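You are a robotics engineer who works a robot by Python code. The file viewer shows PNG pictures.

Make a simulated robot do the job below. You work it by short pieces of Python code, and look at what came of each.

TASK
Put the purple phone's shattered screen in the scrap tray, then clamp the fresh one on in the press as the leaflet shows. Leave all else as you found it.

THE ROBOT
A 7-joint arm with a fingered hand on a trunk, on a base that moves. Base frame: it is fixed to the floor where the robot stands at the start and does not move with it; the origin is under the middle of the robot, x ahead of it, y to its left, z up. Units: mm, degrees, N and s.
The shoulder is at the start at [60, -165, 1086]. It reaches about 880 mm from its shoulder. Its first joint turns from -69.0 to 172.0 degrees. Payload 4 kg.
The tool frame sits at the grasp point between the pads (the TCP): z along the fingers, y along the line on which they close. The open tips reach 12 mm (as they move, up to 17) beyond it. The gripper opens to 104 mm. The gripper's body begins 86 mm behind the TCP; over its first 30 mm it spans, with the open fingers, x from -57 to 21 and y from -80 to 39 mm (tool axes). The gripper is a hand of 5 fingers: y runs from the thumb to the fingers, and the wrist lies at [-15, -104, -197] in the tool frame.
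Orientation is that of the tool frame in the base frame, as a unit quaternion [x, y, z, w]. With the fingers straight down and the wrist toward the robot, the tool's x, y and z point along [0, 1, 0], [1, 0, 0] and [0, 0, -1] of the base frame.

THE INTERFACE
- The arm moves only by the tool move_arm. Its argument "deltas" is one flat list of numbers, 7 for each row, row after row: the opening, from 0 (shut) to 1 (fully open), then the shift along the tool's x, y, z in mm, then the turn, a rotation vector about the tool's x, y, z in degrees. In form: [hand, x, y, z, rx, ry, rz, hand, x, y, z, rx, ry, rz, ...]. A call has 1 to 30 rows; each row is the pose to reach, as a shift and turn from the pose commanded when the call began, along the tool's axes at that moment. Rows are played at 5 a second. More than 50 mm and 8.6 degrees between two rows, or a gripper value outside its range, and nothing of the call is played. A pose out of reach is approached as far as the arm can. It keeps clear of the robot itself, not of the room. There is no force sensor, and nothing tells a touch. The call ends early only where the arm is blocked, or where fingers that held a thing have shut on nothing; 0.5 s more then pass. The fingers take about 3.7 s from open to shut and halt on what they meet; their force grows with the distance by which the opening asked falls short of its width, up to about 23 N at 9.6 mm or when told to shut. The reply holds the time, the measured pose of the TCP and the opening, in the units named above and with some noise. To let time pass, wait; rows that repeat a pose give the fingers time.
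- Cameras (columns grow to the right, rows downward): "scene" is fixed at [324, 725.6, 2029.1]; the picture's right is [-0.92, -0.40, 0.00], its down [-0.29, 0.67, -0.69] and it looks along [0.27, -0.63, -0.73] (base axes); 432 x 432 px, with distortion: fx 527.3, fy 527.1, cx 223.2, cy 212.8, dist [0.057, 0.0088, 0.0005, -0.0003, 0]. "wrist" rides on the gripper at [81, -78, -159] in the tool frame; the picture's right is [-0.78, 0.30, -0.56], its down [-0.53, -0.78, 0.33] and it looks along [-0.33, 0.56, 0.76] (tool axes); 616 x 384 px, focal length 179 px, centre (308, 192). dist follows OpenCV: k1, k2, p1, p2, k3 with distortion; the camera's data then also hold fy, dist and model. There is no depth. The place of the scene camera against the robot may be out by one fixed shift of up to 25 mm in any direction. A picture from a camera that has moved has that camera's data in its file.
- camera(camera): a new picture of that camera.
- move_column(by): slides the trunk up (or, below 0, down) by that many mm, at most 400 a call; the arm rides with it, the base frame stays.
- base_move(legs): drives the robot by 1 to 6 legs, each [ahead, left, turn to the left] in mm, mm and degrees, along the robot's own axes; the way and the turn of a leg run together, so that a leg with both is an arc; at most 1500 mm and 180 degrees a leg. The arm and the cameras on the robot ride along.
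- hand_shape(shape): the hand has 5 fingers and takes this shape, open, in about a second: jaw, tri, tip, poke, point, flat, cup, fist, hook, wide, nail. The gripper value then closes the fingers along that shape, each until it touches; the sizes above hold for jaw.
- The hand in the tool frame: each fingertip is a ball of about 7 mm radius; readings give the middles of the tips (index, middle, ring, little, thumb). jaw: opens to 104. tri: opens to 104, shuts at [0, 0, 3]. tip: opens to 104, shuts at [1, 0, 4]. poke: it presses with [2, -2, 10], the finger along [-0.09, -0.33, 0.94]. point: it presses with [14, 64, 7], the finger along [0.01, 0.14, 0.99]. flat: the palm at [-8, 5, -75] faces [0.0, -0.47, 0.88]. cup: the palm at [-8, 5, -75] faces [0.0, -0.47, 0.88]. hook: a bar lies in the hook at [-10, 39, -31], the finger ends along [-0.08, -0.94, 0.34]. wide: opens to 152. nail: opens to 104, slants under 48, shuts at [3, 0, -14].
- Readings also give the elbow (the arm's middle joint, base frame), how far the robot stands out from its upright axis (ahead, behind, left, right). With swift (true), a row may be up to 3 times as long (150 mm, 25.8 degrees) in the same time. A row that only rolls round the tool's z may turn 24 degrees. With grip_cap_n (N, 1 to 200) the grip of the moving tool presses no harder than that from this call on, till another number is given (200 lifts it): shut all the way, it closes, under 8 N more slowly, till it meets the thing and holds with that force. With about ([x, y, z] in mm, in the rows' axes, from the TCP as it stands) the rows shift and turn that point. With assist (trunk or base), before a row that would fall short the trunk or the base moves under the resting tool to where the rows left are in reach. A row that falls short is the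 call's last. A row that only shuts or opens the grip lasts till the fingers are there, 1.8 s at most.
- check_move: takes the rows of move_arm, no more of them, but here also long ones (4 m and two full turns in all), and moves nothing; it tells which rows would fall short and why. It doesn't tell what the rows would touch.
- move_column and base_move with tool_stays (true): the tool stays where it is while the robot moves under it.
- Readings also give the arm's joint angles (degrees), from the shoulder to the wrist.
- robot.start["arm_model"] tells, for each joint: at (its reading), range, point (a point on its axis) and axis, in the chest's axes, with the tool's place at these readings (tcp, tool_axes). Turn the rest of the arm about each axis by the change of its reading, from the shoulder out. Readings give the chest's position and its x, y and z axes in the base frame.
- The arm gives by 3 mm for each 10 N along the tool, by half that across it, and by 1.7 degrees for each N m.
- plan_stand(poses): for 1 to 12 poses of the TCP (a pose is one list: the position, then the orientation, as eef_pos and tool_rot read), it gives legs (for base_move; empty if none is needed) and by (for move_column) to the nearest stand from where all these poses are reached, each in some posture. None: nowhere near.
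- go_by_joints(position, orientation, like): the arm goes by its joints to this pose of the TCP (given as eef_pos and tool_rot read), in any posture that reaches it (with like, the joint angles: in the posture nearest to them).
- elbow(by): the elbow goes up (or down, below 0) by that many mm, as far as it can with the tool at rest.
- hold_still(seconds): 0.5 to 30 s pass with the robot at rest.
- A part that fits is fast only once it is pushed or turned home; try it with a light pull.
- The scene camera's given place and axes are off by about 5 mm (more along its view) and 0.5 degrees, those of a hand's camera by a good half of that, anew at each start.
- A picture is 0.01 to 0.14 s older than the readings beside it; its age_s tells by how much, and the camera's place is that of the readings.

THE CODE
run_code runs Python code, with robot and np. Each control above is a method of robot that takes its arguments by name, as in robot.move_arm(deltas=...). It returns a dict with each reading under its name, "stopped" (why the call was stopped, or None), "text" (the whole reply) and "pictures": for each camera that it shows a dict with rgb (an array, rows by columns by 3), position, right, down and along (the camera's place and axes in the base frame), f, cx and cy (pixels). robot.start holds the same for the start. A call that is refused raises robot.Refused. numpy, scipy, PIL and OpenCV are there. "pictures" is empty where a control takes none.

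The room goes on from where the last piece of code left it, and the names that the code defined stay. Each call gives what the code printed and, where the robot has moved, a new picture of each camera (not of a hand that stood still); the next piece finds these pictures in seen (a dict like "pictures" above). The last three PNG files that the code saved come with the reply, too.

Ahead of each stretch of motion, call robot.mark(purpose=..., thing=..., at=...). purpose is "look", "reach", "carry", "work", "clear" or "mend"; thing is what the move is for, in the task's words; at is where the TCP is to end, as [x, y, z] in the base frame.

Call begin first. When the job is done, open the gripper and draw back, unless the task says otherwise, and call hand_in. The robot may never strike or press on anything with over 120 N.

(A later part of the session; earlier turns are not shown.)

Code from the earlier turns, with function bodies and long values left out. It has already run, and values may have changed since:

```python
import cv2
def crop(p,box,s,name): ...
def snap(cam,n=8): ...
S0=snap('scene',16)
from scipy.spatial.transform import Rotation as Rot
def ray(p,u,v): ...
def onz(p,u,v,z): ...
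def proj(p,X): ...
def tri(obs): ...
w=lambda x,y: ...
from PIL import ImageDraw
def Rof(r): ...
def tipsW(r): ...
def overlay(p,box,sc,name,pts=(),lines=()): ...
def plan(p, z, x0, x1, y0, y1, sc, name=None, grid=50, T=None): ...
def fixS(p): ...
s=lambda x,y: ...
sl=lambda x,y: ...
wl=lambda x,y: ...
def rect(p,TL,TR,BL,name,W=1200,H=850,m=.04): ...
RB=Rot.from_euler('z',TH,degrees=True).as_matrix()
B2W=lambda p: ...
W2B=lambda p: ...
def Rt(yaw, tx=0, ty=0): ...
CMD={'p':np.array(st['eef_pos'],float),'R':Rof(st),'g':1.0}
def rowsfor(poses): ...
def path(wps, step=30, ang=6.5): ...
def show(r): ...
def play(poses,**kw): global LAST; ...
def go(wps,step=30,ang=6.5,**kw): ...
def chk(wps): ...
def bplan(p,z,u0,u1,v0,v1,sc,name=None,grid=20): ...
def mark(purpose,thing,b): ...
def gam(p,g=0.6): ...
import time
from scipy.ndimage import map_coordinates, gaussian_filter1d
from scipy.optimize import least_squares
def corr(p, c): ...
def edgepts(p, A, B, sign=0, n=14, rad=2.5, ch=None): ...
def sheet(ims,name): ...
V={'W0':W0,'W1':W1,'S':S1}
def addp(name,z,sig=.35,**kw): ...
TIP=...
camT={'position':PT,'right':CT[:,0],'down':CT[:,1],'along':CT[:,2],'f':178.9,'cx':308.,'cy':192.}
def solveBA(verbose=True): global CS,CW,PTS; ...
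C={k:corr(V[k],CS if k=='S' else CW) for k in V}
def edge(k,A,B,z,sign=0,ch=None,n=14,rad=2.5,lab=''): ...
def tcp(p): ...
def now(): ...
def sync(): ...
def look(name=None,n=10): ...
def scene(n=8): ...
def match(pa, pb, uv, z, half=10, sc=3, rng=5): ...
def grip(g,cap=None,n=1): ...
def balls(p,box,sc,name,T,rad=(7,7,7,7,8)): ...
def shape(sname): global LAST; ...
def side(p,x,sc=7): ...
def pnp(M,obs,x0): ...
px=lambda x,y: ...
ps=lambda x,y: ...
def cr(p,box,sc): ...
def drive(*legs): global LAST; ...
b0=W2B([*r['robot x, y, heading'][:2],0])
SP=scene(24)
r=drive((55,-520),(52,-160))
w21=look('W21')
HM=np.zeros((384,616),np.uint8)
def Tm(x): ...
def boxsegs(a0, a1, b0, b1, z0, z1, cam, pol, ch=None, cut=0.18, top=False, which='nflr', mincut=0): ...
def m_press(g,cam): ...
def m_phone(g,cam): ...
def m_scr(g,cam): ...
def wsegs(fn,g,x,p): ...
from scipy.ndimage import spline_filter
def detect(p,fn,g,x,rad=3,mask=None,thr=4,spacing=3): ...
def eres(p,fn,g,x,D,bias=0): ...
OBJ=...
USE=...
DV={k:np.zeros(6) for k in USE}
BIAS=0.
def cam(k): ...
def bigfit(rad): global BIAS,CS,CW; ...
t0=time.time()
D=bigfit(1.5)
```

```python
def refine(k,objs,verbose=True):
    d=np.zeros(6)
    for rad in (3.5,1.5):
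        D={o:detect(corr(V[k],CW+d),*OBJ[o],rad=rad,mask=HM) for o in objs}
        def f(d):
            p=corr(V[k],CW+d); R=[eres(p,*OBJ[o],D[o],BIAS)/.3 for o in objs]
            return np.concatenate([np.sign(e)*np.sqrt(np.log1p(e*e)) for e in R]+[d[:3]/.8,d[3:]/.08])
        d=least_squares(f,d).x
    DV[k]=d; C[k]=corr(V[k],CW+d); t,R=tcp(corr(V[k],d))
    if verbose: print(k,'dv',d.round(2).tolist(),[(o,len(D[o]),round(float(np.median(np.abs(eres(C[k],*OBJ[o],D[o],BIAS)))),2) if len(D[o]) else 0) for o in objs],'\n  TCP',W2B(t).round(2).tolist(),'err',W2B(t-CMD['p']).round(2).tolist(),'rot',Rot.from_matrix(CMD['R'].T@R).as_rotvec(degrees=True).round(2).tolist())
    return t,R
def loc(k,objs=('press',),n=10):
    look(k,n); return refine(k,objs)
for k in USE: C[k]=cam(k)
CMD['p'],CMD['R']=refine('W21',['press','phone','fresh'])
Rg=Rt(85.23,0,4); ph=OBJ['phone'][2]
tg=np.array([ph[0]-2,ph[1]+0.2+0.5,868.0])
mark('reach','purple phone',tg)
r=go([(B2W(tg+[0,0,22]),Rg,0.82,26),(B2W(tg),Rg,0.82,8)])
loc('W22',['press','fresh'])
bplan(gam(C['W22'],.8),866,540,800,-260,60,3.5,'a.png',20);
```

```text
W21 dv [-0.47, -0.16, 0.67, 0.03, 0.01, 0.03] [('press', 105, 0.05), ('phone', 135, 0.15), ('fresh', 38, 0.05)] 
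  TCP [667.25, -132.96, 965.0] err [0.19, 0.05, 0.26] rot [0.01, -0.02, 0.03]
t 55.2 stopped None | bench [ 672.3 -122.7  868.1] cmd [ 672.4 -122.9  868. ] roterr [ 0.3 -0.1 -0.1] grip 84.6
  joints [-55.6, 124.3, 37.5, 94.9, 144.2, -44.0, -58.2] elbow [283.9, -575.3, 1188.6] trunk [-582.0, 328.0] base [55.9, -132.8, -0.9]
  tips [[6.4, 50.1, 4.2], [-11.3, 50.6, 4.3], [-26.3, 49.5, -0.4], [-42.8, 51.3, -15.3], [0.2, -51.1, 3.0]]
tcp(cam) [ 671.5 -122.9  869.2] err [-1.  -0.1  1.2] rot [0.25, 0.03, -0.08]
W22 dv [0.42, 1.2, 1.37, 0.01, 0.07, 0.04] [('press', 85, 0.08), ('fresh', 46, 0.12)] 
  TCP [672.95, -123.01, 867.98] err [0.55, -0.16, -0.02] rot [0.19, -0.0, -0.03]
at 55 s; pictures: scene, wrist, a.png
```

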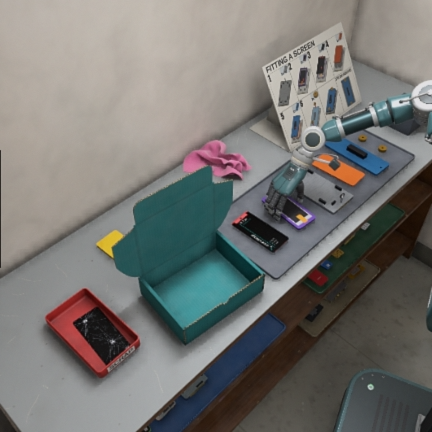

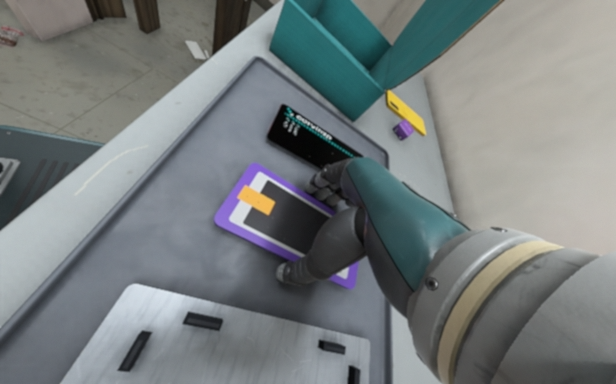

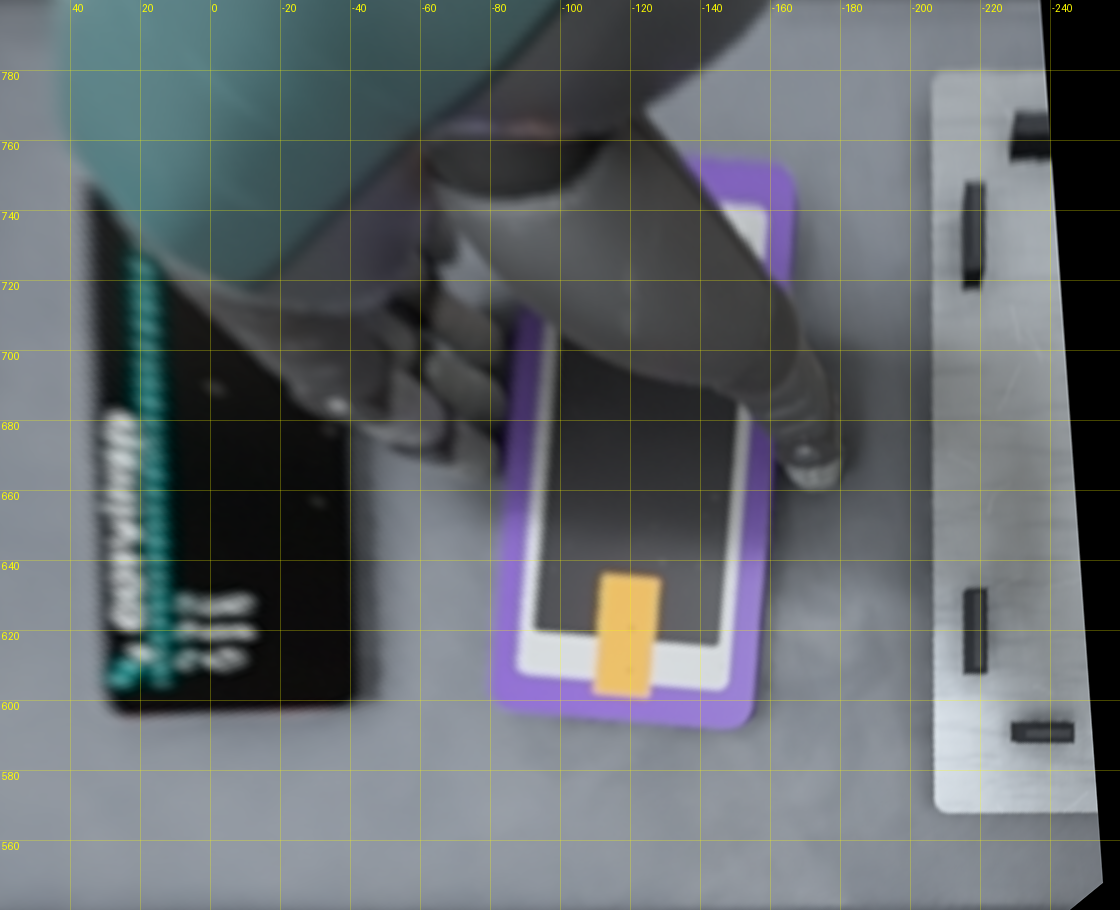

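```python
tg[2]=866.3
r=go([(B2W(tg),Rg,0.78,8)])
loc('W23',['press','fresh'])
r=grip(0.55,16)
loc('W24',['press','fresh'])
def fitobj(k,o,x0=None,free=(0,1,2,3,4,5),rads=(4,2,1.5),mask=HM,sig=(5,5,5,5,5,5),verbose=True,extra=()):
    fn,g,x=OBJ[o]; x=np.array(x if x0 is None else x0,float); xi=x.copy(); fr=list(free); ps=[(C[k] if isinstance(k,str) else k,mask,1)]+list(extra)
    for rad in rads:
        Ds=[detect(p,fn,g,x,rad=rad if m is not None else min(rad,1.5),mask=m) for p,m,_ in ps]
        def f(y):
            z=x.copy(); z[fr]=y; e=np.concatenate([eres(p,fn,g,z,D,BIAS)/.3*w_ for (p,m,w_),D in zip(ps,Ds)])
            return np.r_[np.sign(e)*np.sqrt(np.log1p(e*e)) if rad<3 else e/3,((z-xi)/sig)[fr]]
        so=least_squares(f,x[fr],loss='soft_l1' if rad>=3 else 'linear'); x[fr]=so.x
    sd=np.sqrt(np.diag(np.linalg.inv(so.jac.T@so.jac)))
    if verbose: print(o,x.round(2).tolist(),'sd',sd.round(2).tolist(),'n',[len(D) for D in Ds],'med',np.median(np.abs(eres(ps[0][0],fn,g,x,Ds[0],BIAS))).round(2))
    return x
xp=fitobj('W24','phone')
bplan(gam(C['W24'],.8),866,540,800,-260,60,3.5,'a.png',20);
```

```text
t 55.9 stopped None | bench [ 672.9 -122.4  867.8] cmd [ 672.4 -122.9  866.3] roterr [ 0.2 -0.  -0.1] grip 81.5
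  joints [-55.9, 124.3, 37.6, 94.9, 144.3, -43.8, -58.3] elbow [286.4, -571.5, 1186.3] trunk [-582.0, 328.0] base [55.9, -132.7, -0.9]
  tips [[6.4, 48.1, 3.9], [-11.1, 49.4, 4.5], [-27.0, 48.1, 0.0], [-42.0, 49.0, -14.9], [-0.7, -46.5, 2.2]]
tcp(cam) [ 672.2 -123.   866.1] err [-0.2 -0.1 -0.2] rot [0.17, -0.02, -0.1]
W23 dv [0.75, -0.48, 0.15, 0.04, 0.09, 0.07] [('press', 85, 0.08), ('fresh', 46, 0.05)] 
  TCP [672.84, -122.14, 866.73] err [0.43, 0.72, 0.43] rot [0.06, -0.03, -0.04]
t 56.9 stopped None | bench [ 672.6 -122.6  867.4] cmd [ 672.4 -122.9  866.3] roterr [-0.   0.  -0.2] grip 71.6
  joints [-56.0, 124.3, 37.7, 94.9, 144.4, -43.8, -58.4] elbow [285.4, -572.7, 1187.1] trunk [-582.0, 328.0] base [55.9, -132.8, -0.9]
  tips [[5.5, 43.2, 3.8], [-11.2, 43.3, 2.3], [-28.0, 43.1, -0.9], [-41.0, 41.4, -11.9], [1.5, -42.4, 3.0]]
tcp(cam) [ 671.9 -123.1  866.5] err [-0.5 -0.3  0.2] rot [-0.04, 0.07, -0.08]
W24 dv [0.48, -0.26, 0.67, -0.01, 0.06, 0.02] [('press', 85, 0.11), ('fresh', 46, 0.13)] 
  TCP [672.59, -122.44, 866.4] err [0.19, 0.42, 0.1] rot [-0.07, 0.03, -0.03]
phone [674.92, -121.22, 868.21, -5.08, 1.92, -2.26] sd [0.09, 0.26, 0.38, 0.17, 0.36, 0.43] n [96] med 0.18
at 57 s; pictures: scene, wrist, a.png
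```

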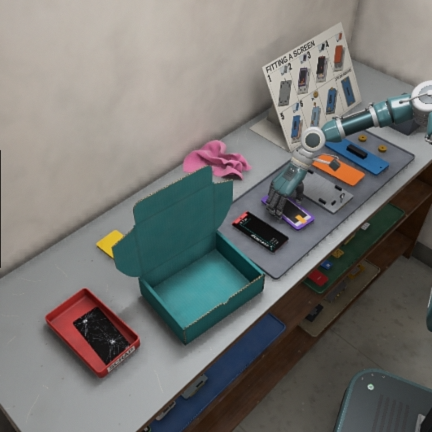

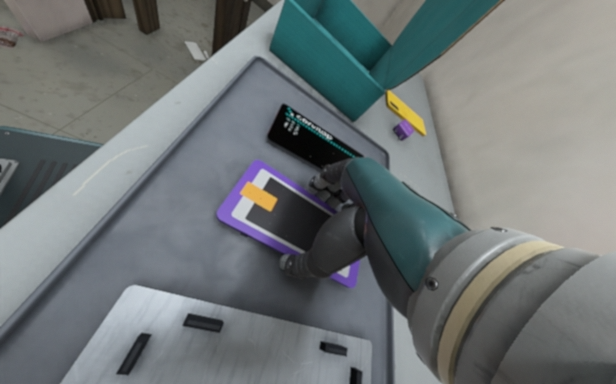

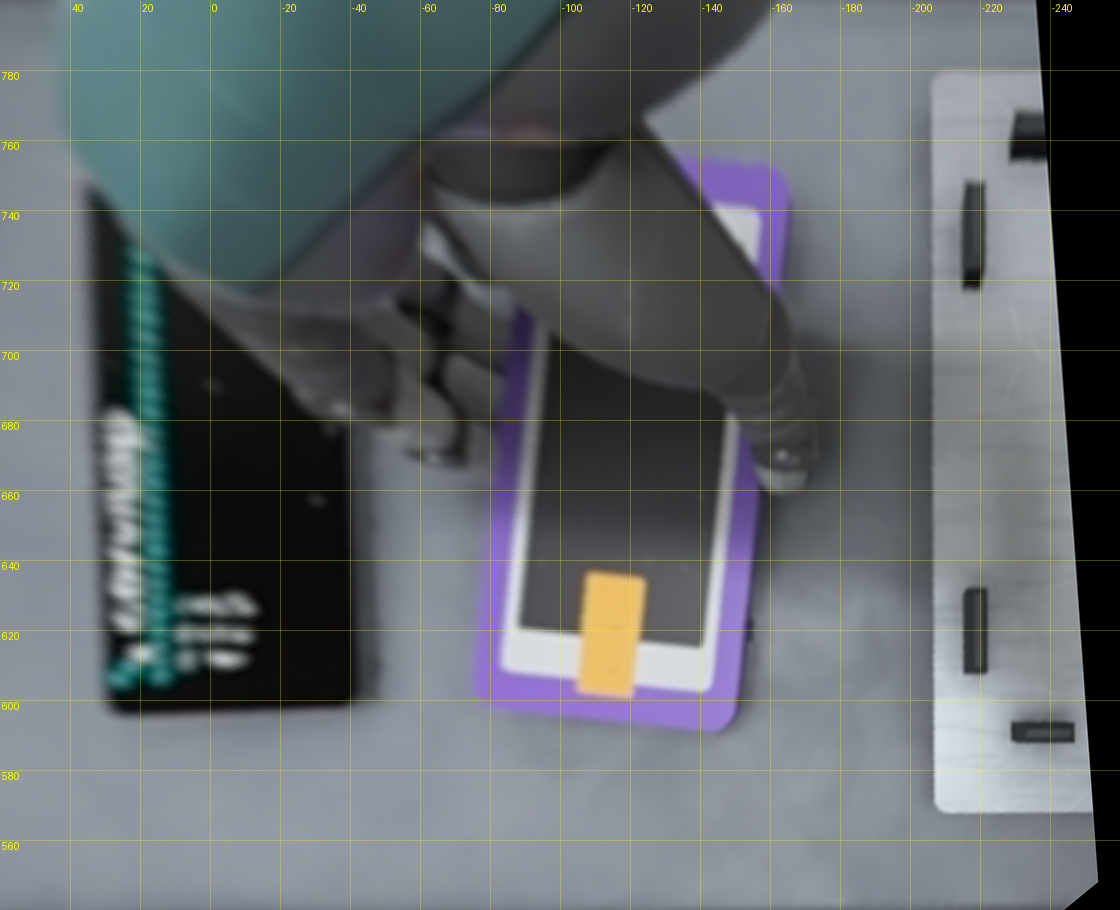

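```python
def m_phone(g,cam):
    A,B,wa0,wa1,wb,da0,da1,db=g
    o=boxsegs(-A,A,-B,B,-7.8,0,cam,-1,ch=(.6,-1.6,1),mincut=10,top=True)
    o+=boxsegs(wa0,wa1,-wb,wb,0,0,cam,-1,mincut=5,which='flr')
    o+=boxsegs(da0,da1,-db,db,0,0,cam,1,mincut=4,which='flr')
    for j in(-1,1):
        o+=[([wa0,j*12,0],[wa0,j*26,0],[-1,0,0],-1,None),([da0,j*12,0],[da0,j*24,0],[-1,0,0],1,None)]
    return o
OBJ['phone'][0]=m_phone
USE['W22']=['press','phone','fresh']
D=bigfit(2.5);D=bigfit(1.5)
mark('carry','purple phone',[673,-259,873])
r=go([(B2W(tg+[0,0,6]),None,None,3),(B2W(tg+[0,0,14]),None,None,5)])
loc('W25',['press','fresh'])
xp=fitobj('W25','phone',[674.4,-120.7,880.3,-5.5,0,0])
def drawobj(p,box,sc,items,name=None,g_=.8):
    im=cr(gam(p,g_),box,sc); d=ImageDraw.Draw(im)
    for o,x,col in items:
        P,Q,N,S=wsegs(OBJ[o][0],OBJ[o][1],x,p)
        for a,b in zip((proj(p,P)-box[:2])*sc,(proj(p,Q)-box[:2])*sc): d.line([tuple(a),tuple(b)],fill=col)
    if name: im.save(name)
    return im
drawobj(C['W25'],(190,130,390,310),6,[('phone',xp,(0,255,0))],'a.png');
```

```text
n 1776 cost 167.6476001141152 CW [1.58, 1.14, 1.12, 0.11, 0.1, -0.19] CS [5.75, -2.27, -6.65, -0.13, -0.31, 0.02] bias -0.36781380856497414
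fresh [80.58, 37.15, 2.8] [676.22, 3.81, 861.58, 2.41, 0.0, 0.0]
phone [81.41, 37.68, -70.31, 68.76, 30.21, -58.42, 58.98, 27.09] [675.28, -123.12, 864.93, -4.69, 0.0, 0.0]
press [108.24, 50.95, 36.87, 5.85, 44.36, 68.06, 81.67, 12.95, 28.79, 9.6] [675.66, -257.79, 861.68, 0.31, 0.0, 0.0]
n 1793 cost 166.44942112678177 CW [1.57, 1.21, 1.23, 0.13, 0.1, -0.22] CS [3.56, -4.59, -6.89, -0.21, -0.25, 0.01] bias -0.376121411444399
fresh [80.61, 37.08, 2.99] [676.22, 3.92, 861.56, 2.47, 0.0, 0.0]
phone [81.44, 37.68, -70.37, 68.73, 30.22, -58.45, 59.04, 27.13] [675.4, -123.02, 864.79, -4.64, 0.0, 0.0]
press [108.26, 50.84, 36.76, 5.87, 44.36, 68.08, 81.69, 12.84, 28.69, 9.59] [675.83, -257.59, 861.57, 0.35, 0.0, 0.0]
t 58.1 stopped None | bench [ 672.5 -122.6  879.9] cmd [ 672.4 -122.9  880.3] roterr [ 0.2  0.2 -0.1] grip 71.5
  joints [-54.3, 124.2, 37.8, 95.0, 144.2, -45.2, -57.3] elbow [279.3, -575.6, 1191.8] trunk [-582.0, 328.0] base [55.9, -132.8, -0.9]
  tips [[5.5, 43.2, 3.8], [-11.2, 43.5, 4.2], [-28.0, 43.1, -0.9], [-41.4, 37.0, -10.8], [1.1, -41.4, 3.7]]
tcp(cam) [ 672.9 -122.3  879.2] err [ 0.5  0.6 -1.1] rot [0.09, 0.02, -0.05]
W25 dv [-0.05, -0.13, -0.36, 0.06, 0.01, 0.03] [('press', 86, 0.08), ('fresh', 45, 0.12)] 
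  TCP [672.57, -122.16, 879.56] err [0.17, 0.69, -0.74] rot [0.03, 0.04, -0.06]
phone [675.65, -119.5, 877.38, -5.99, 0.21, 0.15] sd [0.05, 0.18, 0.3, 0.12, 0.33, 0.41] n [99] med 0.08
at 58 s; pictures: scene, wrist, a.png
```

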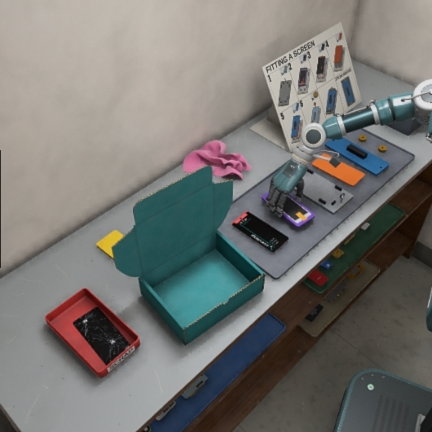

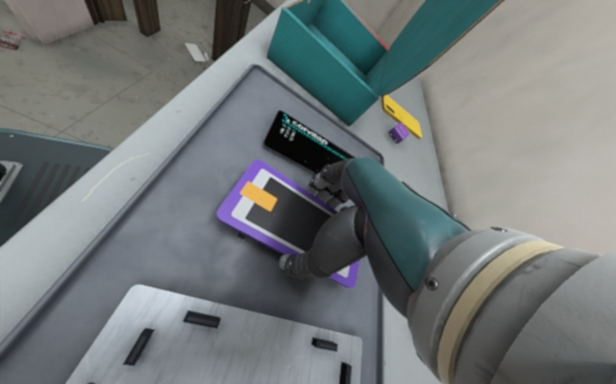

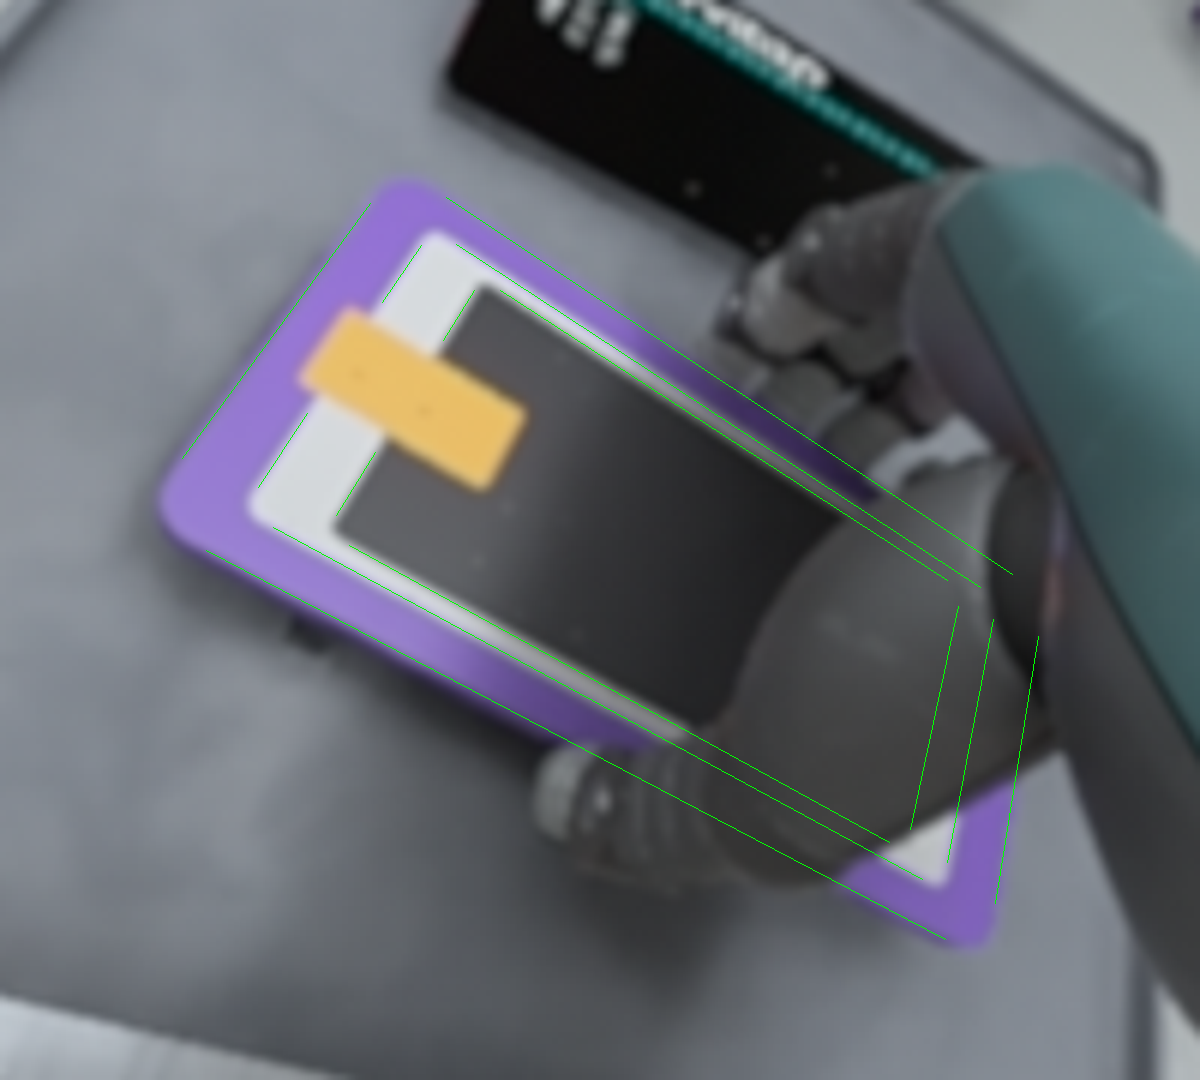

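```python
OBJ['press'][1]=np.array([108.44, 52.29, 38.18, 5.69, 44.5, 67.98, 81.81, 14.2, 29.93, 9.52]);OBJ['press'][2]=np.array([675.62, -259.31, 861.72, 0.21, 0.0, 0.0])
CS=np.array([-1.73, 0.78, -0.34, 0.0, 0.03, 0.03])
def showdet(k,o,box,sc,rad=1.5):
    p=cam(k); im=drawobj(p,box,sc,[(o,OBJ[o][2],(0,255,0))]); d=ImageDraw.Draw(im)
    for q in detect(p,*OBJ[o],rad=rad,mask=None if k=='S' else HM):
        u,v=(q[1:3]-box[:2])*sc; d.ellipse([u-2,v-2,u+2,v+2],fill=(255,0,0))
    return im
showdet('W21','press',(85,260,335,384),5.6).save('a.png')
sheet([showdet('W0','press',(270,130,355,215),8),showdet('S','press',(272,152,360,220),8)],'b.png')
```

```text
at 58 s; pictures: a.png, b.png
```

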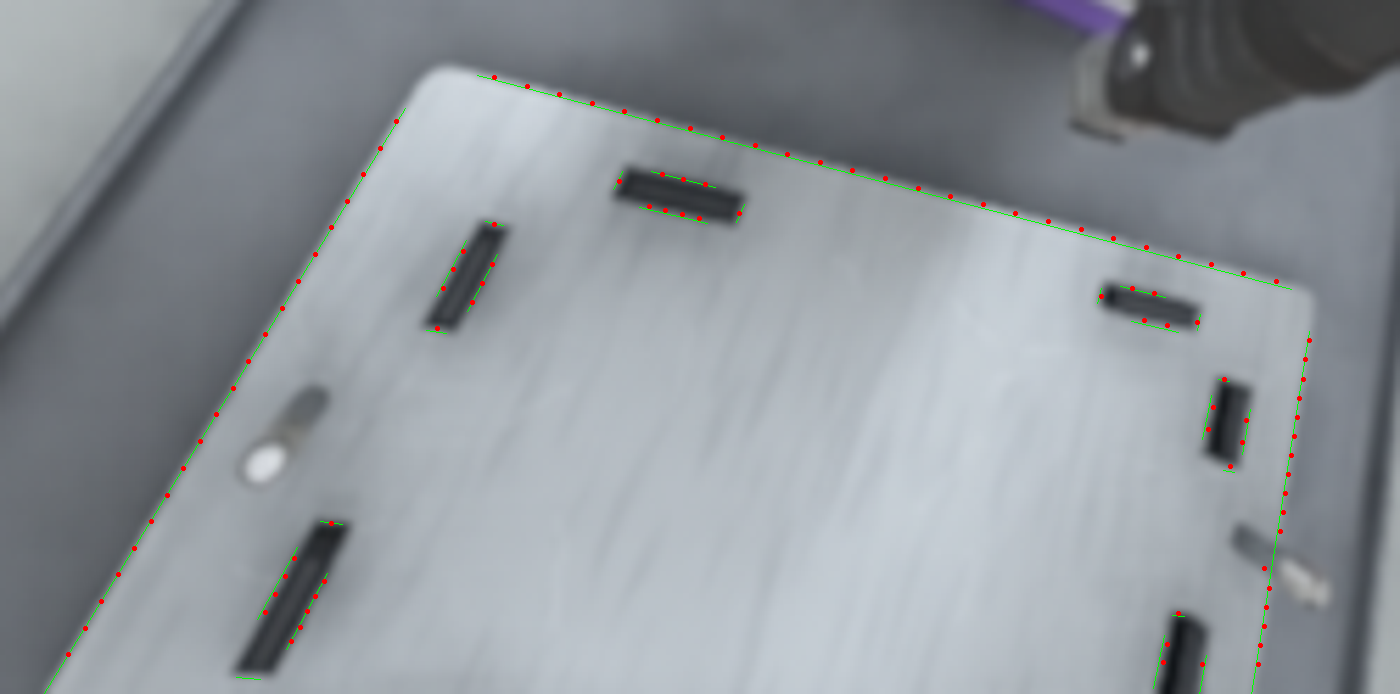

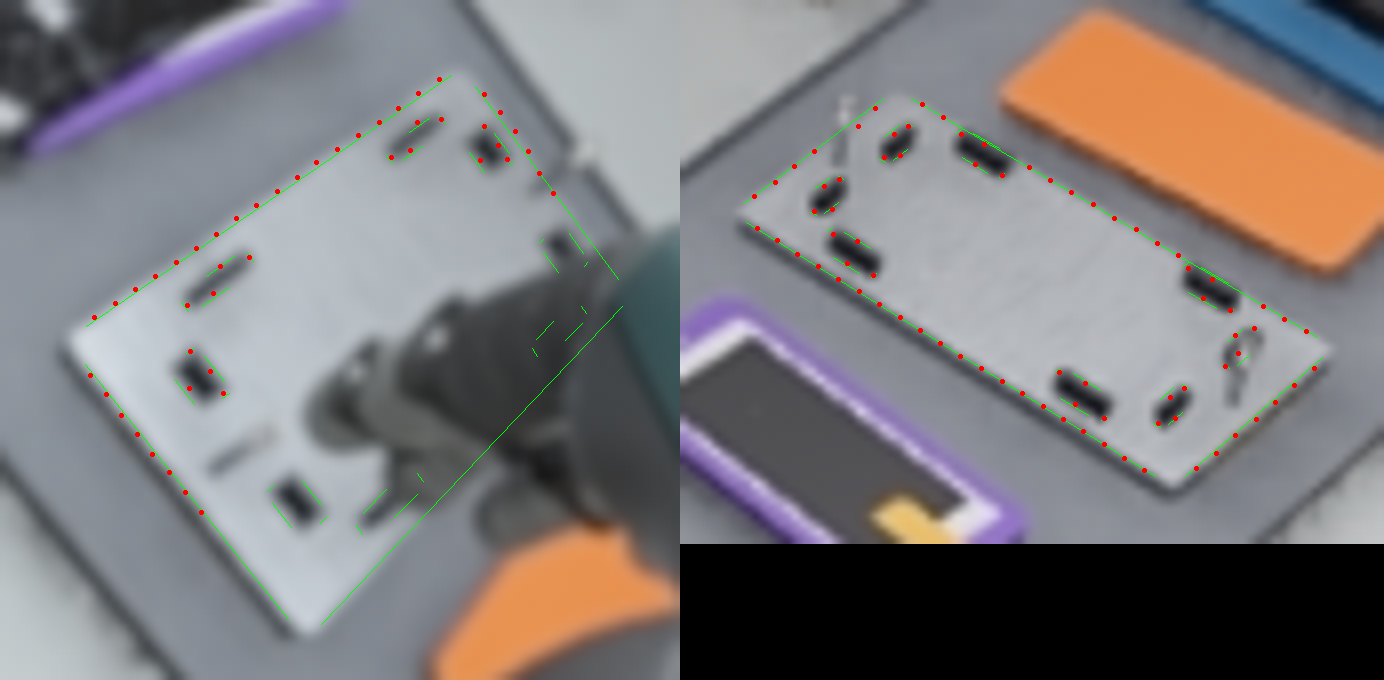

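```python
import inspect
rob=lambda e:np.sign(e)*np.sqrt(2*(np.sqrt(1+e*e)-1))
def bigfit(rad,fix=()):
    global CW,CS,BIAS
    D={(k,o):detect(cam(k),*OBJ[o],rad=rad if k[0]!='S' else 1.2,mask=None if k[0]=='S' else MASKS.get((k,o),HM)) for k in USE for o in USE[k]}
    ws=[k for k in USE if k[0]!='S']; on=sorted({o for k in USE for o in USE[k]})
    x0=np.concatenate([CW,CS,[BIAS]]+[DV.get(k,np.zeros(6)) for k in ws]+[np.r_[OBJ[o][1],OBJ[o][2][:4]] for o in on])
    def un(x):
        i=13;dv={};ob={}
        for k in ws: dv[k]=x[i:i+6];i+=6
        for o in on: n=len(OBJ[o][1]); ob[o]=[OBJ[o][0],x[i:i+n],np.r_[x[i+n:i+n+4],0,0]]; i+=n+4
        return x[:6],x[6:12],x[12],dv,ob
    def f(dx):
        x=x0+dx; cw,cs,b,dv,ob=un(x); cams={k:corr(V[k],cs if k[0]=='S' else cw+dv[k]) for k in USE}
        R=[rob(eres(cams[k],*ob[o],d,b if k[0]!='S' else -.1)/.25) for (k,o),d in D.items()]
        ct=corr(camT,cw); R+=[(proj(ct,t)[0]-px_)/sg for t,px_,sg in TIP]
        R+=[cw[:3]/2,cw[3:]/.25,cs[:3]/12,cs[3:]/.4,[(b+.2)/.1]]+[np.r_[d[:3]/.8,d[3:]/.08] for d in dv.values()]+[dx[13+6*len(ws):]/3]
        return np.concatenate(R)
    so=least_squares(f,0*x0,max_nfev=20,x_scale='jac',diff_step=None); CW,CS,BIAS,dv,ob=un(x0+so.x); DV.update(dv); OBJ.update(ob)
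    print('n',len(so.fun),'cost',round(so.cost),'CW',CW.round(2).tolist(),'CS',CS.round(2).tolist(),'bias',round(BIAS,2))
    for o in on: print(' ',o,OBJ[o][1].round(2).tolist(),OBJ[o][2].round(2).tolist())
    for k in USE: C[k]=cam(k)
    return D
MASKS={}
m0=HM.copy(); m0[195:215,295:312]=0; MASKS['W0','press']=m0
D=bigfit(2);D=bigfit(1.5)
refine('W25',['press','fresh']); xp=fitobj('W25','phone',xp)
def target(xnow,xwant):
    # commanded pose that takes a held thing from xnow to xwant
    t1,R1=Tm(xnow);t2,R2=Tm(xwant); dR=RB@R2@R1.T@RB.T
    return B2W(t2)+dR@(CMD['p']-B2W(t1)),dR@CMD['R']
pr=OBJ['press'][2]
p1,R1=target(xp,[pr[0],pr[1],885,pr[3],0,0]); print(W2B(p1))
pm=B2W([W2B(p1)[0],-160,W2B(p1)[2]+3])
r=go([(pm,R1,None,13),(p1+B2W([0,14,2]),R1,None,22),(p1,R1,None,14)],ang=2.5)
look('W26')
xp2=fitobj('W26','phone',[pr[0],pr[1],885,pr[3],0,0])
drawobj(C['W26'],(170,110,420,340),5,[('phone',xp2,(0,255,0)),('press',pr,(255,0,0))],'a.png');
```

```text
n 1781 cost 296 CW [1.66, 1.16, 1.33, 0.1, 0.08, -0.26] CS [-5.96, 0.12, -3.8, -0.07, 0.11, -0.22] bias -0.28
  fresh [80.51, 36.76, 3.12] [676.31, 4.02, 861.36, 2.42, 0.0, 0.0]
  phone [81.43, 37.75, -70.33, 68.71, 30.26, -58.23, 58.53, 26.93] [675.34, -123.08, 865.17, -4.61, 0.0, 0.0]
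  press [108.44, 52.24, 38.12, 5.77, 44.47, 68.09, 81.84, 14.16, 29.95, 9.4] [676.04, -258.87, 861.56, 0.37, 0.0, 0.0]
n 1787 cost 295 CW [1.67, 1.18, 1.36, 0.11, 0.08, -0.25] CS [-4.88, -0.55, -3.3, -0.09, 0.07, -0.21] bias -0.28
  fresh [80.5, 36.65, 3.29] [676.32, 3.93, 861.52, 2.44, 0.0, 0.0]
  phone [81.5, 37.77, -70.38, 68.75, 30.29, -58.28, 58.55, 26.94] [675.42, -123.01, 865.01, -4.61, 0.0, 0.0]
  press [108.44, 52.24, 38.13, 5.76, 44.48, 68.08, 81.84, 14.16, 29.94, 9.44] [676.07, -258.83, 861.47, 0.37, 0.0, 0.0]
W25 dv [-0.01, -0.2, -0.34, 0.05, 0.01, 0.03] [('press', 86, 0.08), ('fresh', 45, 0.09)] 
  TCP [672.59, -122.12, 879.58] err [0.19, 0.73, -0.72] rot [0.04, 0.04, -0.05]
phone [675.69, -119.38, 877.33, -6.02, -0.03, 0.42] sd [0.05, 0.18, 0.3, 0.12, 0.34, 0.42] n [99] med 0.1
[ 673.2 -262.6  888. ]
t 60.7 stopped None | bench [ 672.3 -261.   887.1] cmd [ 673.2 -262.6  888. ] roterr [-0.1  0.2  0. ] grip 71.4
  joints [-47.5, 109.3, 34.7, 87.6, 141.1, -66.0, -73.3] elbow [206.5, -618.1, 1156.1] trunk [-582.0, 328.0] base [55.9, -132.8, -0.9]
  tips [[5.5, 43.2, 3.8], [-11.2, 43.5, 4.2], [-26.8, 42.8, -0.3], [-41.4, 37.0, -10.8], [0.1, -41.7, 3.0]]
tcp(cam) [ 673.8 -261.3  887.5] err [ 0.6  1.4 -0.5] rot [0.07, 0.35, 0.05]
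phone [676.66, -258.4, 885.52, 0.92, 0.57, -0.32] sd [0.07, 0.2, 0.36, 0.13, 0.38, 0.48] n [99] med 0.13
at 61 s; pictures: scene, wrist, a.png
```

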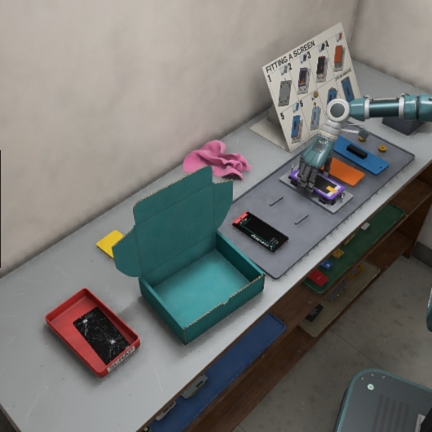

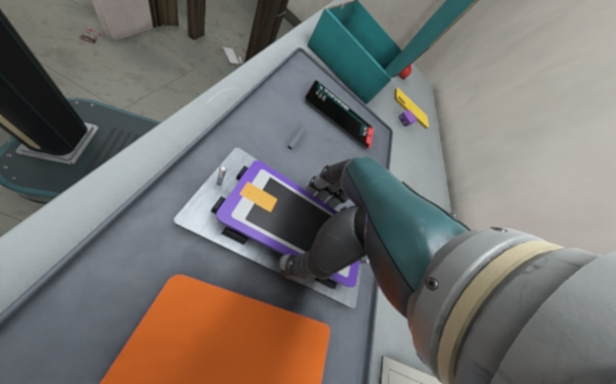

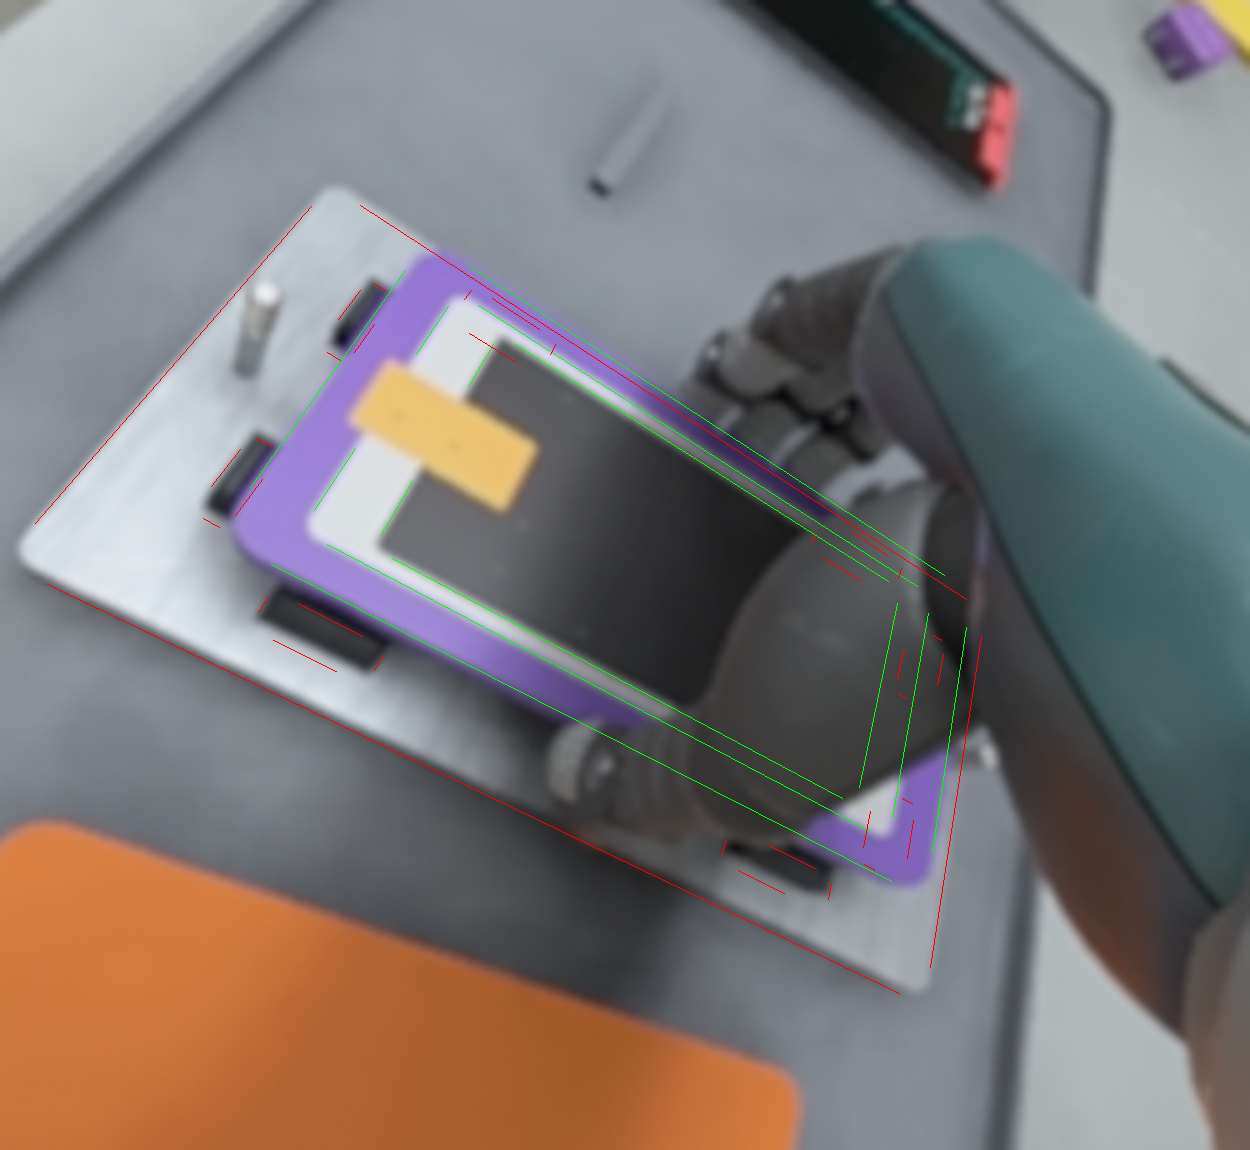

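```python
def occl(p,x,A,B,t_,base=HM,grow=2):
    t,R=Tm(x); P=np.array([[i*A,j*B,k] for i in(-1,1) for j in(-1,1) for k in(0,-t_)])@R.T+t
    m=np.zeros_like(HM); cv2.fillConvexPoly(m,cv2.convexHull(np.round(proj(p,B2W(P))-.5).astype(np.int32)),1)
    return cv2.dilate(m,np.ones((2*grow+1,)*2,np.uint8))|base
MASKS['W26','press']=occl(C['W26'],xp2,81.5,37.8,7.5)
USE['W26']=['press','fresh']
D=bigfit(3);D=bigfit(1.5)
print(DV['W26'].round(2).tolist(),W2B(tcp(corr(V['W26'],DV['W26']))[0]-CMD['p']))
xp2=fitobj('W26','phone',xp2)
drawobj(C['W26'],(170,110,420,340),5,[('phone',xp2,(0,255,0)),('press',OBJ['press'][2],(255,0,0))],'a.png')
S26=scene(16)
drawobj(S26,(272,152,360,220),13,[('phone',xp2,(0,255,0)),('press',OBJ['press'][2],(255,0,0))],'b.png');
```

```text
n 1894 cost 516 CW [1.08, 1.98, 1.4, 0.33, 0.22, -0.3] CS [0.73, -0.78, -0.73, -0.1, -0.12, -0.2] bias -0.28
  fresh [80.44, 34.25, 8.88] [676.39, 3.86, 864.08, 2.31, 0.0, 0.0]
  phone [81.46, 37.78, -70.36, 68.7, 30.29, -58.3, 58.54, 26.96] [675.39, -122.79, 864.94, -4.51, 0.0, 0.0]
  press [108.25, 51.73, 37.61, 5.77, 44.42, 68.01, 81.72, 13.74, 29.51, 9.34] [676.14, -258.01, 861.35, 0.47, 0.0, 0.0]
n 1901 cost 537 CW [0.97, 1.95, 1.32, 0.32, 0.25, -0.34] CS [1.22, 1.11, 0.02, -0.03, -0.12, -0.23] bias -0.29
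  fresh [80.42, 33.73, 10.03] [676.42, 3.72, 864.82, 2.26, 0.0, 0.0]
  phone [81.4, 37.74, -70.29, 68.65, 30.27, -58.26, 58.49, 26.94] [675.31, -122.82, 865.19, -4.49, 0.0, 0.0]
  press [108.2, 51.94, 37.83, 5.77, 44.41, 68.01, 81.7, 13.98, 29.74, 9.32] [676.14, -258.2, 861.57, 0.48, 0.0, 0.0]
[-0.31, 0.96, -0.91, 0.13, 0.16, 0.13] [0.7 0.5 0. ]
phone [676.77, -259.42, 886.26, 0.95, 0.61, -0.16] sd [0.07, 0.2, 0.36, 0.13, 0.37, 0.47] n [99] med 0.11
at 61 s; pictures: a.png, b.png
```

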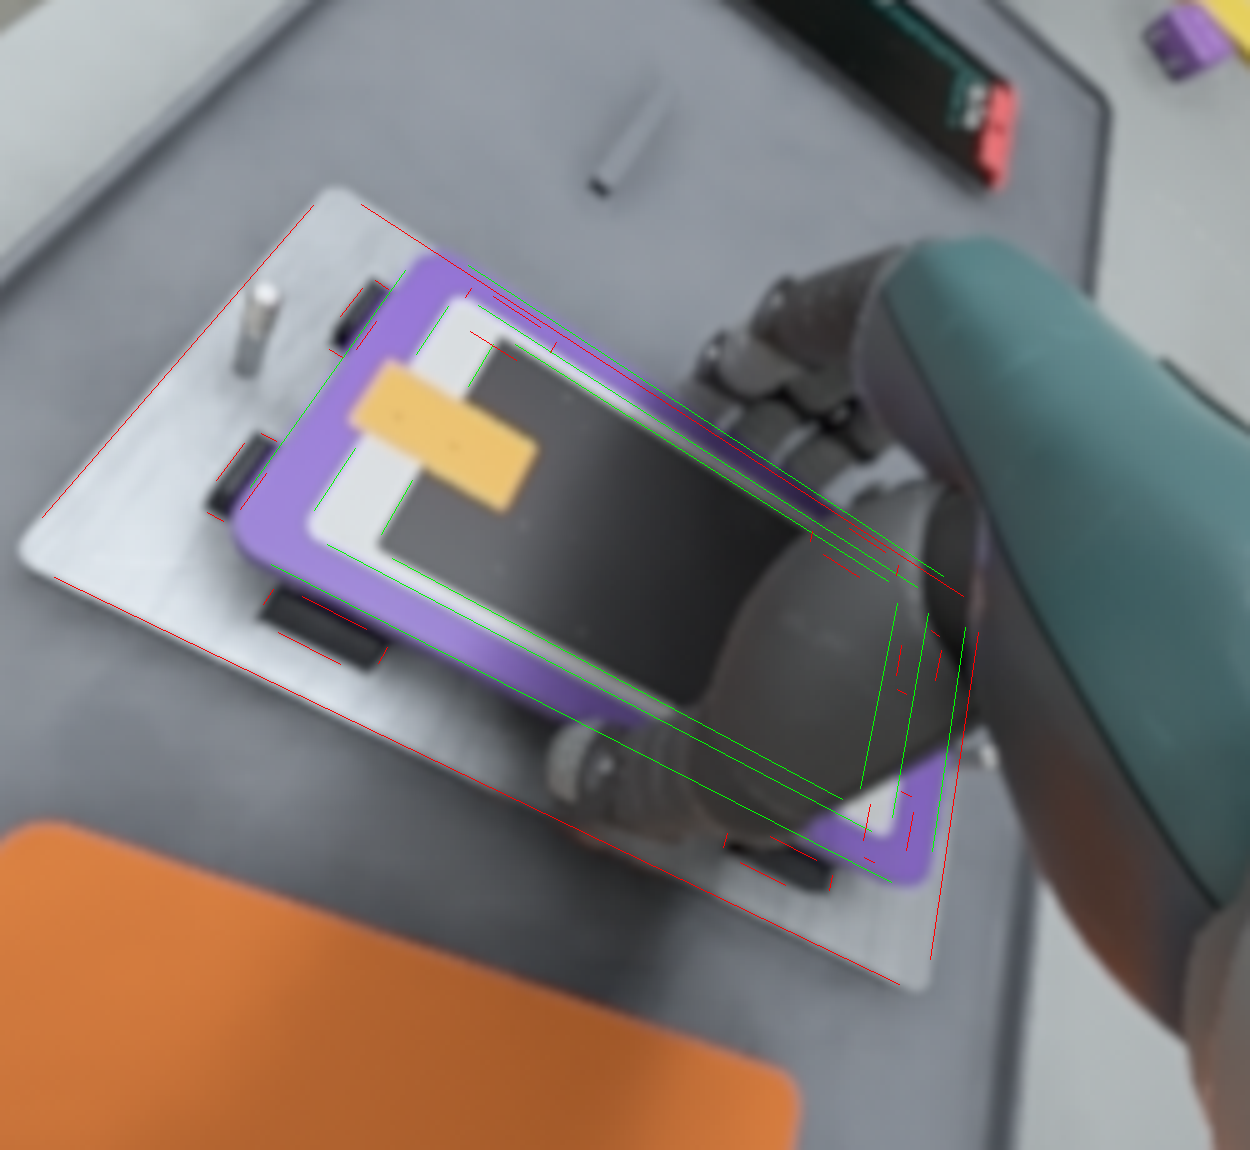

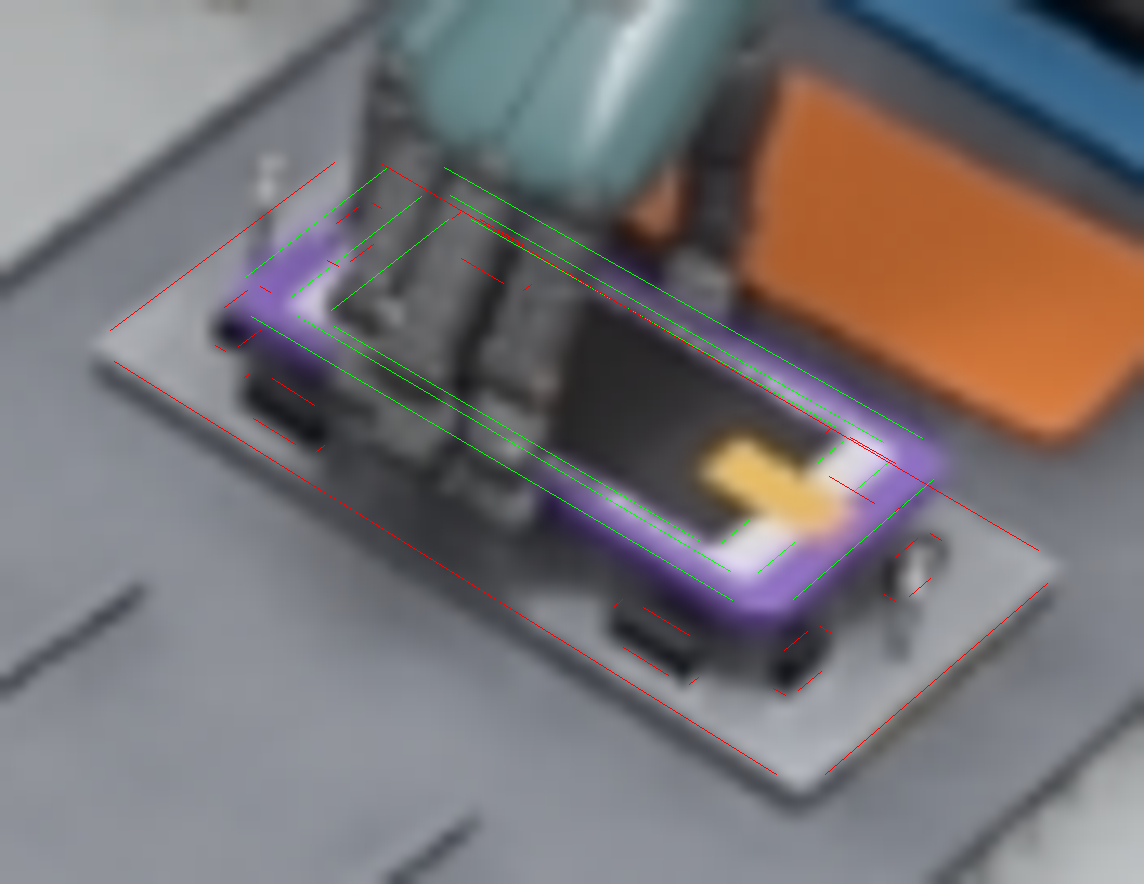

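```python
OBJ['fresh'][1]=np.array([80.5,36.9,2.8]);OBJ['fresh'][2]=np.array([676.32, 3.93, 861.4, 2.44, 0.0, 0.0])
CW=np.array([1.67, 1.18, 1.36, 0.11, 0.08, -0.25]); USE['W26']=['press']
D=bigfit(2);D=bigfit(1.5);D=bigfit(1.5)
for k in USE: print(k,DV[k].round(2).tolist(),[(o,len(D[k,o]),round(float(np.median(np.abs(eres(cam(k),*OBJ[o],D[k,o],BIAS)))),2)) for o in USE[k]])
print(W2B(tcp(corr(V['W26'],DV['W26']))[0]-CMD['p']))
xp2=fitobj('W26','phone',xp2)
S26=scene(16)
ms=np.ones((432,432),np.uint8); ms[180:205,315:350]=0; ms[168:182,286:298]=0
xp3=fitobj('W26','phone',xp2,extra=[(S26,ms,1)])
fitobj('W26','press',mask=MASKS['W26','press'],free=(0,1,2,3));
```

```text
n 1864 cost 307 CW [1.66, 1.27, 1.52, 0.15, 0.08, -0.26] CS [-4.45, -1.06, -1.07, -0.11, 0.07, -0.23] bias -0.28
  fresh [80.58, 36.69, 3.13] [676.23, 3.97, 861.63, 2.46, 0.0, 0.0]
  phone [81.36, 37.72, -70.26, 68.61, 30.25, -58.17, 58.45, 26.91] [675.21, -122.84, 865.15, -4.59, 0.0, 0.0]
  press [108.25, 52.12, 38.02, 5.75, 44.4, 67.96, 81.69, 14.09, 29.86, 9.45] [675.94, -258.41, 861.57, 0.41, 0.0, 0.0]
n 1859 cost 307 CW [1.64, 1.29, 1.46, 0.16, 0.08, -0.26] CS [-4.13, -1.13, -0.83, -0.11, 0.06, -0.22] bias -0.28
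  fresh [80.59, 36.62, 3.27] [676.22, 3.92, 861.76, 2.48, 0.0, 0.0]
  phone [81.36, 37.71, -70.26, 68.63, 30.25, -58.2, 58.46, 26.9] [675.2, -122.86, 865.2, -4.58, 0.0, 0.0]
  press [108.25, 52.11, 38.02, 5.75, 44.4, 67.97, 81.69, 14.1, 29.84, 9.44] [675.93, -258.42, 861.62, 0.42, 0.0, 0.0]
n 1858 cost 306 CW [1.63, 1.3, 1.44, 0.16, 0.08, -0.26] CS [-3.99, -0.9, -0.98, -0.1, 0.06, -0.23] bias -0.29
  fresh [80.6, 36.62, 3.31] [676.21, 3.92, 861.81, 2.47, 0.0, 0.0]
  phone [81.36, 37.71, -70.25, 68.62, 30.25, -58.18, 58.47, 26.91] [675.18, -122.86, 865.22, -4.58, 0.0, 0.0]
  press [108.25, 52.12, 38.02, 5.76, 44.39, 67.97, 81.69, 14.1, 29.86, 9.42] [675.92, -258.44, 861.63, 0.42, 0.0, 0.0]
W0 [-0.01, -0.19, -0.1, 0.01, -0.05, 0.02] [('press', 53, 0.09), ('fresh', 36, 0.11)]
W1 [0.1, -0.68, -0.91, -0.03, -0.01, -0.07] [('press', 82, 0.02), ('fresh', 26, 0.05)]
W2 [-0.42, -1.19, -0.75, -0.04, 0.0, 0.05] [('press', 72, 0.06), ('fresh', 26, 0.08)]
W4 [-0.24, 0.53, 0.3, 0.01, -0.03, -0.0] [('press', 71, 0.02), ('fresh', 25, 0.08)]
W5 [-0.57, 0.58, 0.47, -0.07, -0.0, 0.03] [('press', 78, 0.06), ('fresh', 33, 0.07)]
W7 [0.09, -0.94, -1.22, 0.04, -0.0, -0.03] [('press', 69, 0.08), ('fresh', 21, 0.09)]
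W8 [0.39, 0.37, -0.29, 0.02, 0.0, -0.06] [('press', 63, 0.08)]
W9 [0.55, 0.1, 0.32, 0.02, -0.0, -0.02] [('press', 32, 0.08)]
W11 [-0.15, -0.27, 0.71, 0.1, -0.05, -0.07] [('press', 48, 0.08)]
W16 [0.24, 0.25, 0.37, -0.01, 0.03, 0.01] [('press', 38, 0.08)]
W17 [0.62, 0.55, 0.11, -0.01, -0.01, 0.02] [('press', 25, 0.08), ('phone', 154, 0.09)]
W21 [-0.6, -0.62, 0.67, 0.02, -0.01, 0.02] [('press', 105, 0.02), ('phone', 133, 0.09), ('fresh', 38, 0.12)]
S [0.0, 0.0, 0.0, 0.0, 0.0, 0.0] [('press', 78, 0.18), ('phone', 89, 0.21), ('fresh', 25, 0.17)]
W22 [0.2, 0.72, 1.23, 0.03, 0.1, 0.01] [('press', 85, 0.08), ('phone', 101, 0.12), ('fresh', 46, 0.1)]
W26 [-0.31, 0.67, -0.84, -0.05, 0.03, 0.07] [('press', 68, 0.09)]
[ 0.6  0.1 -0.2]
phone [676.51, -259.77, 886.15, 0.88, 0.73, -0.56] sd [0.07, 0.2, 0.36, 0.12, 0.37, 0.46] n [99] med 0.13
phone [676.52, -259.76, 886.13, 0.9, 0.78, -0.71] sd [0.06, 0.1, 0.16, 0.09, 0.16, 0.23] n [99, 39] med 0.12
press [675.9, -258.41, 861.58, 0.44, 0.0, 0.0] sd [0.06, 0.07, 0.18, 0.05] n [68] med 0.08
at 61 s; pictures: none, as the robot has not moved
```

```python
def refine(k,objs,verbose=True):
    d=np.zeros(6)
    for rad in (3.5,1.5):
        D={o:detect(corr(V[k],CW+d),*OBJ[o],rad=rad,mask=MASKS.get((k,o),HM)) for o in objs}
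        def f(d):
            p=corr(V[k],CW+d)
            return np.concatenate([rob(eres(p,*OBJ[o],D[o],BIAS)/.25) for o in objs]+[d[:3]/.8,d[3:]/.08])
        d=least_squares(f,d).x
    DV[k]=d; C[k]=corr(V[k],CW+d); t,R=tcp(corr(V[k],d))
    if verbose: print(k,'dv',d.round(2).tolist(),[(o,len(D[o]),round(float(np.median(np.abs(eres(C[k],*OBJ[o],D[o],BIAS)))),2) if len(D[o]) else 0) for o in objs],'\n  TCP',W2B(t).round(2).tolist(),'err',W2B(t-CMD['p']).round(2).tolist(),'rot',Rot.from_matrix(CMD['R'].T@R).as_rotvec(degrees=True).round(2).tolist())
    return t,R
def over(k,o,xg,dims):
    look(k); MASKS[k,'press']=occl(C[k],xg,*dims,grow=3); refine(k,['press']); return fitobj(k,o,xg)
pr=OBJ['press'][2]
xw=np.array([pr[0],pr[1],879.5,pr[3],0,0]); p1,R1=target(xp3,xw)
r=go([(p1,R1,None,4)])
xp=over('W27','phone',xw,(81.5,37.8,7.5))
```

```text
t 61.4 stopped None | bench [ 673.7 -260.5  880.5] cmd [ 672.5 -261.3  881.3] roterr [ 0.2  0.2 -0.2] grip 71.4
  joints [-47.9, 108.6, 34.6, 88.6, 140.7, -64.1, -73.6] elbow [208.8, -618.3, 1151.6] trunk [-582.0, 328.0] base [55.9, -132.8, -0.9]
  tips [[5.5, 43.2, 3.8], [-11.2, 43.5, 4.2], [-26.8, 42.8, -0.3], [-42.2, 37.1, -11.1], [0.1, -41.7, 3.0]]
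tcp(cam) [ 671.5 -258.4  881.5] err [-1.1  2.9  0.2] rot [0.09, 0.15, -0.13]
W27 dv [1.03, 1.91, -0.28, -0.11, 0.07, 0.06] [('press', 73, 0.07)] 
  TCP [673.57, -259.94, 881.52] err [1.03, 1.36, 0.24] rot [0.11, 0.1, -0.01]
phone [676.36, -257.16, 879.91, 0.56, -0.38, 0.21] sd [0.07, 0.21, 0.36, 0.13, 0.37, 0.47] n [99] med 0.13
at 61 s; pictures: scene, wrist
```

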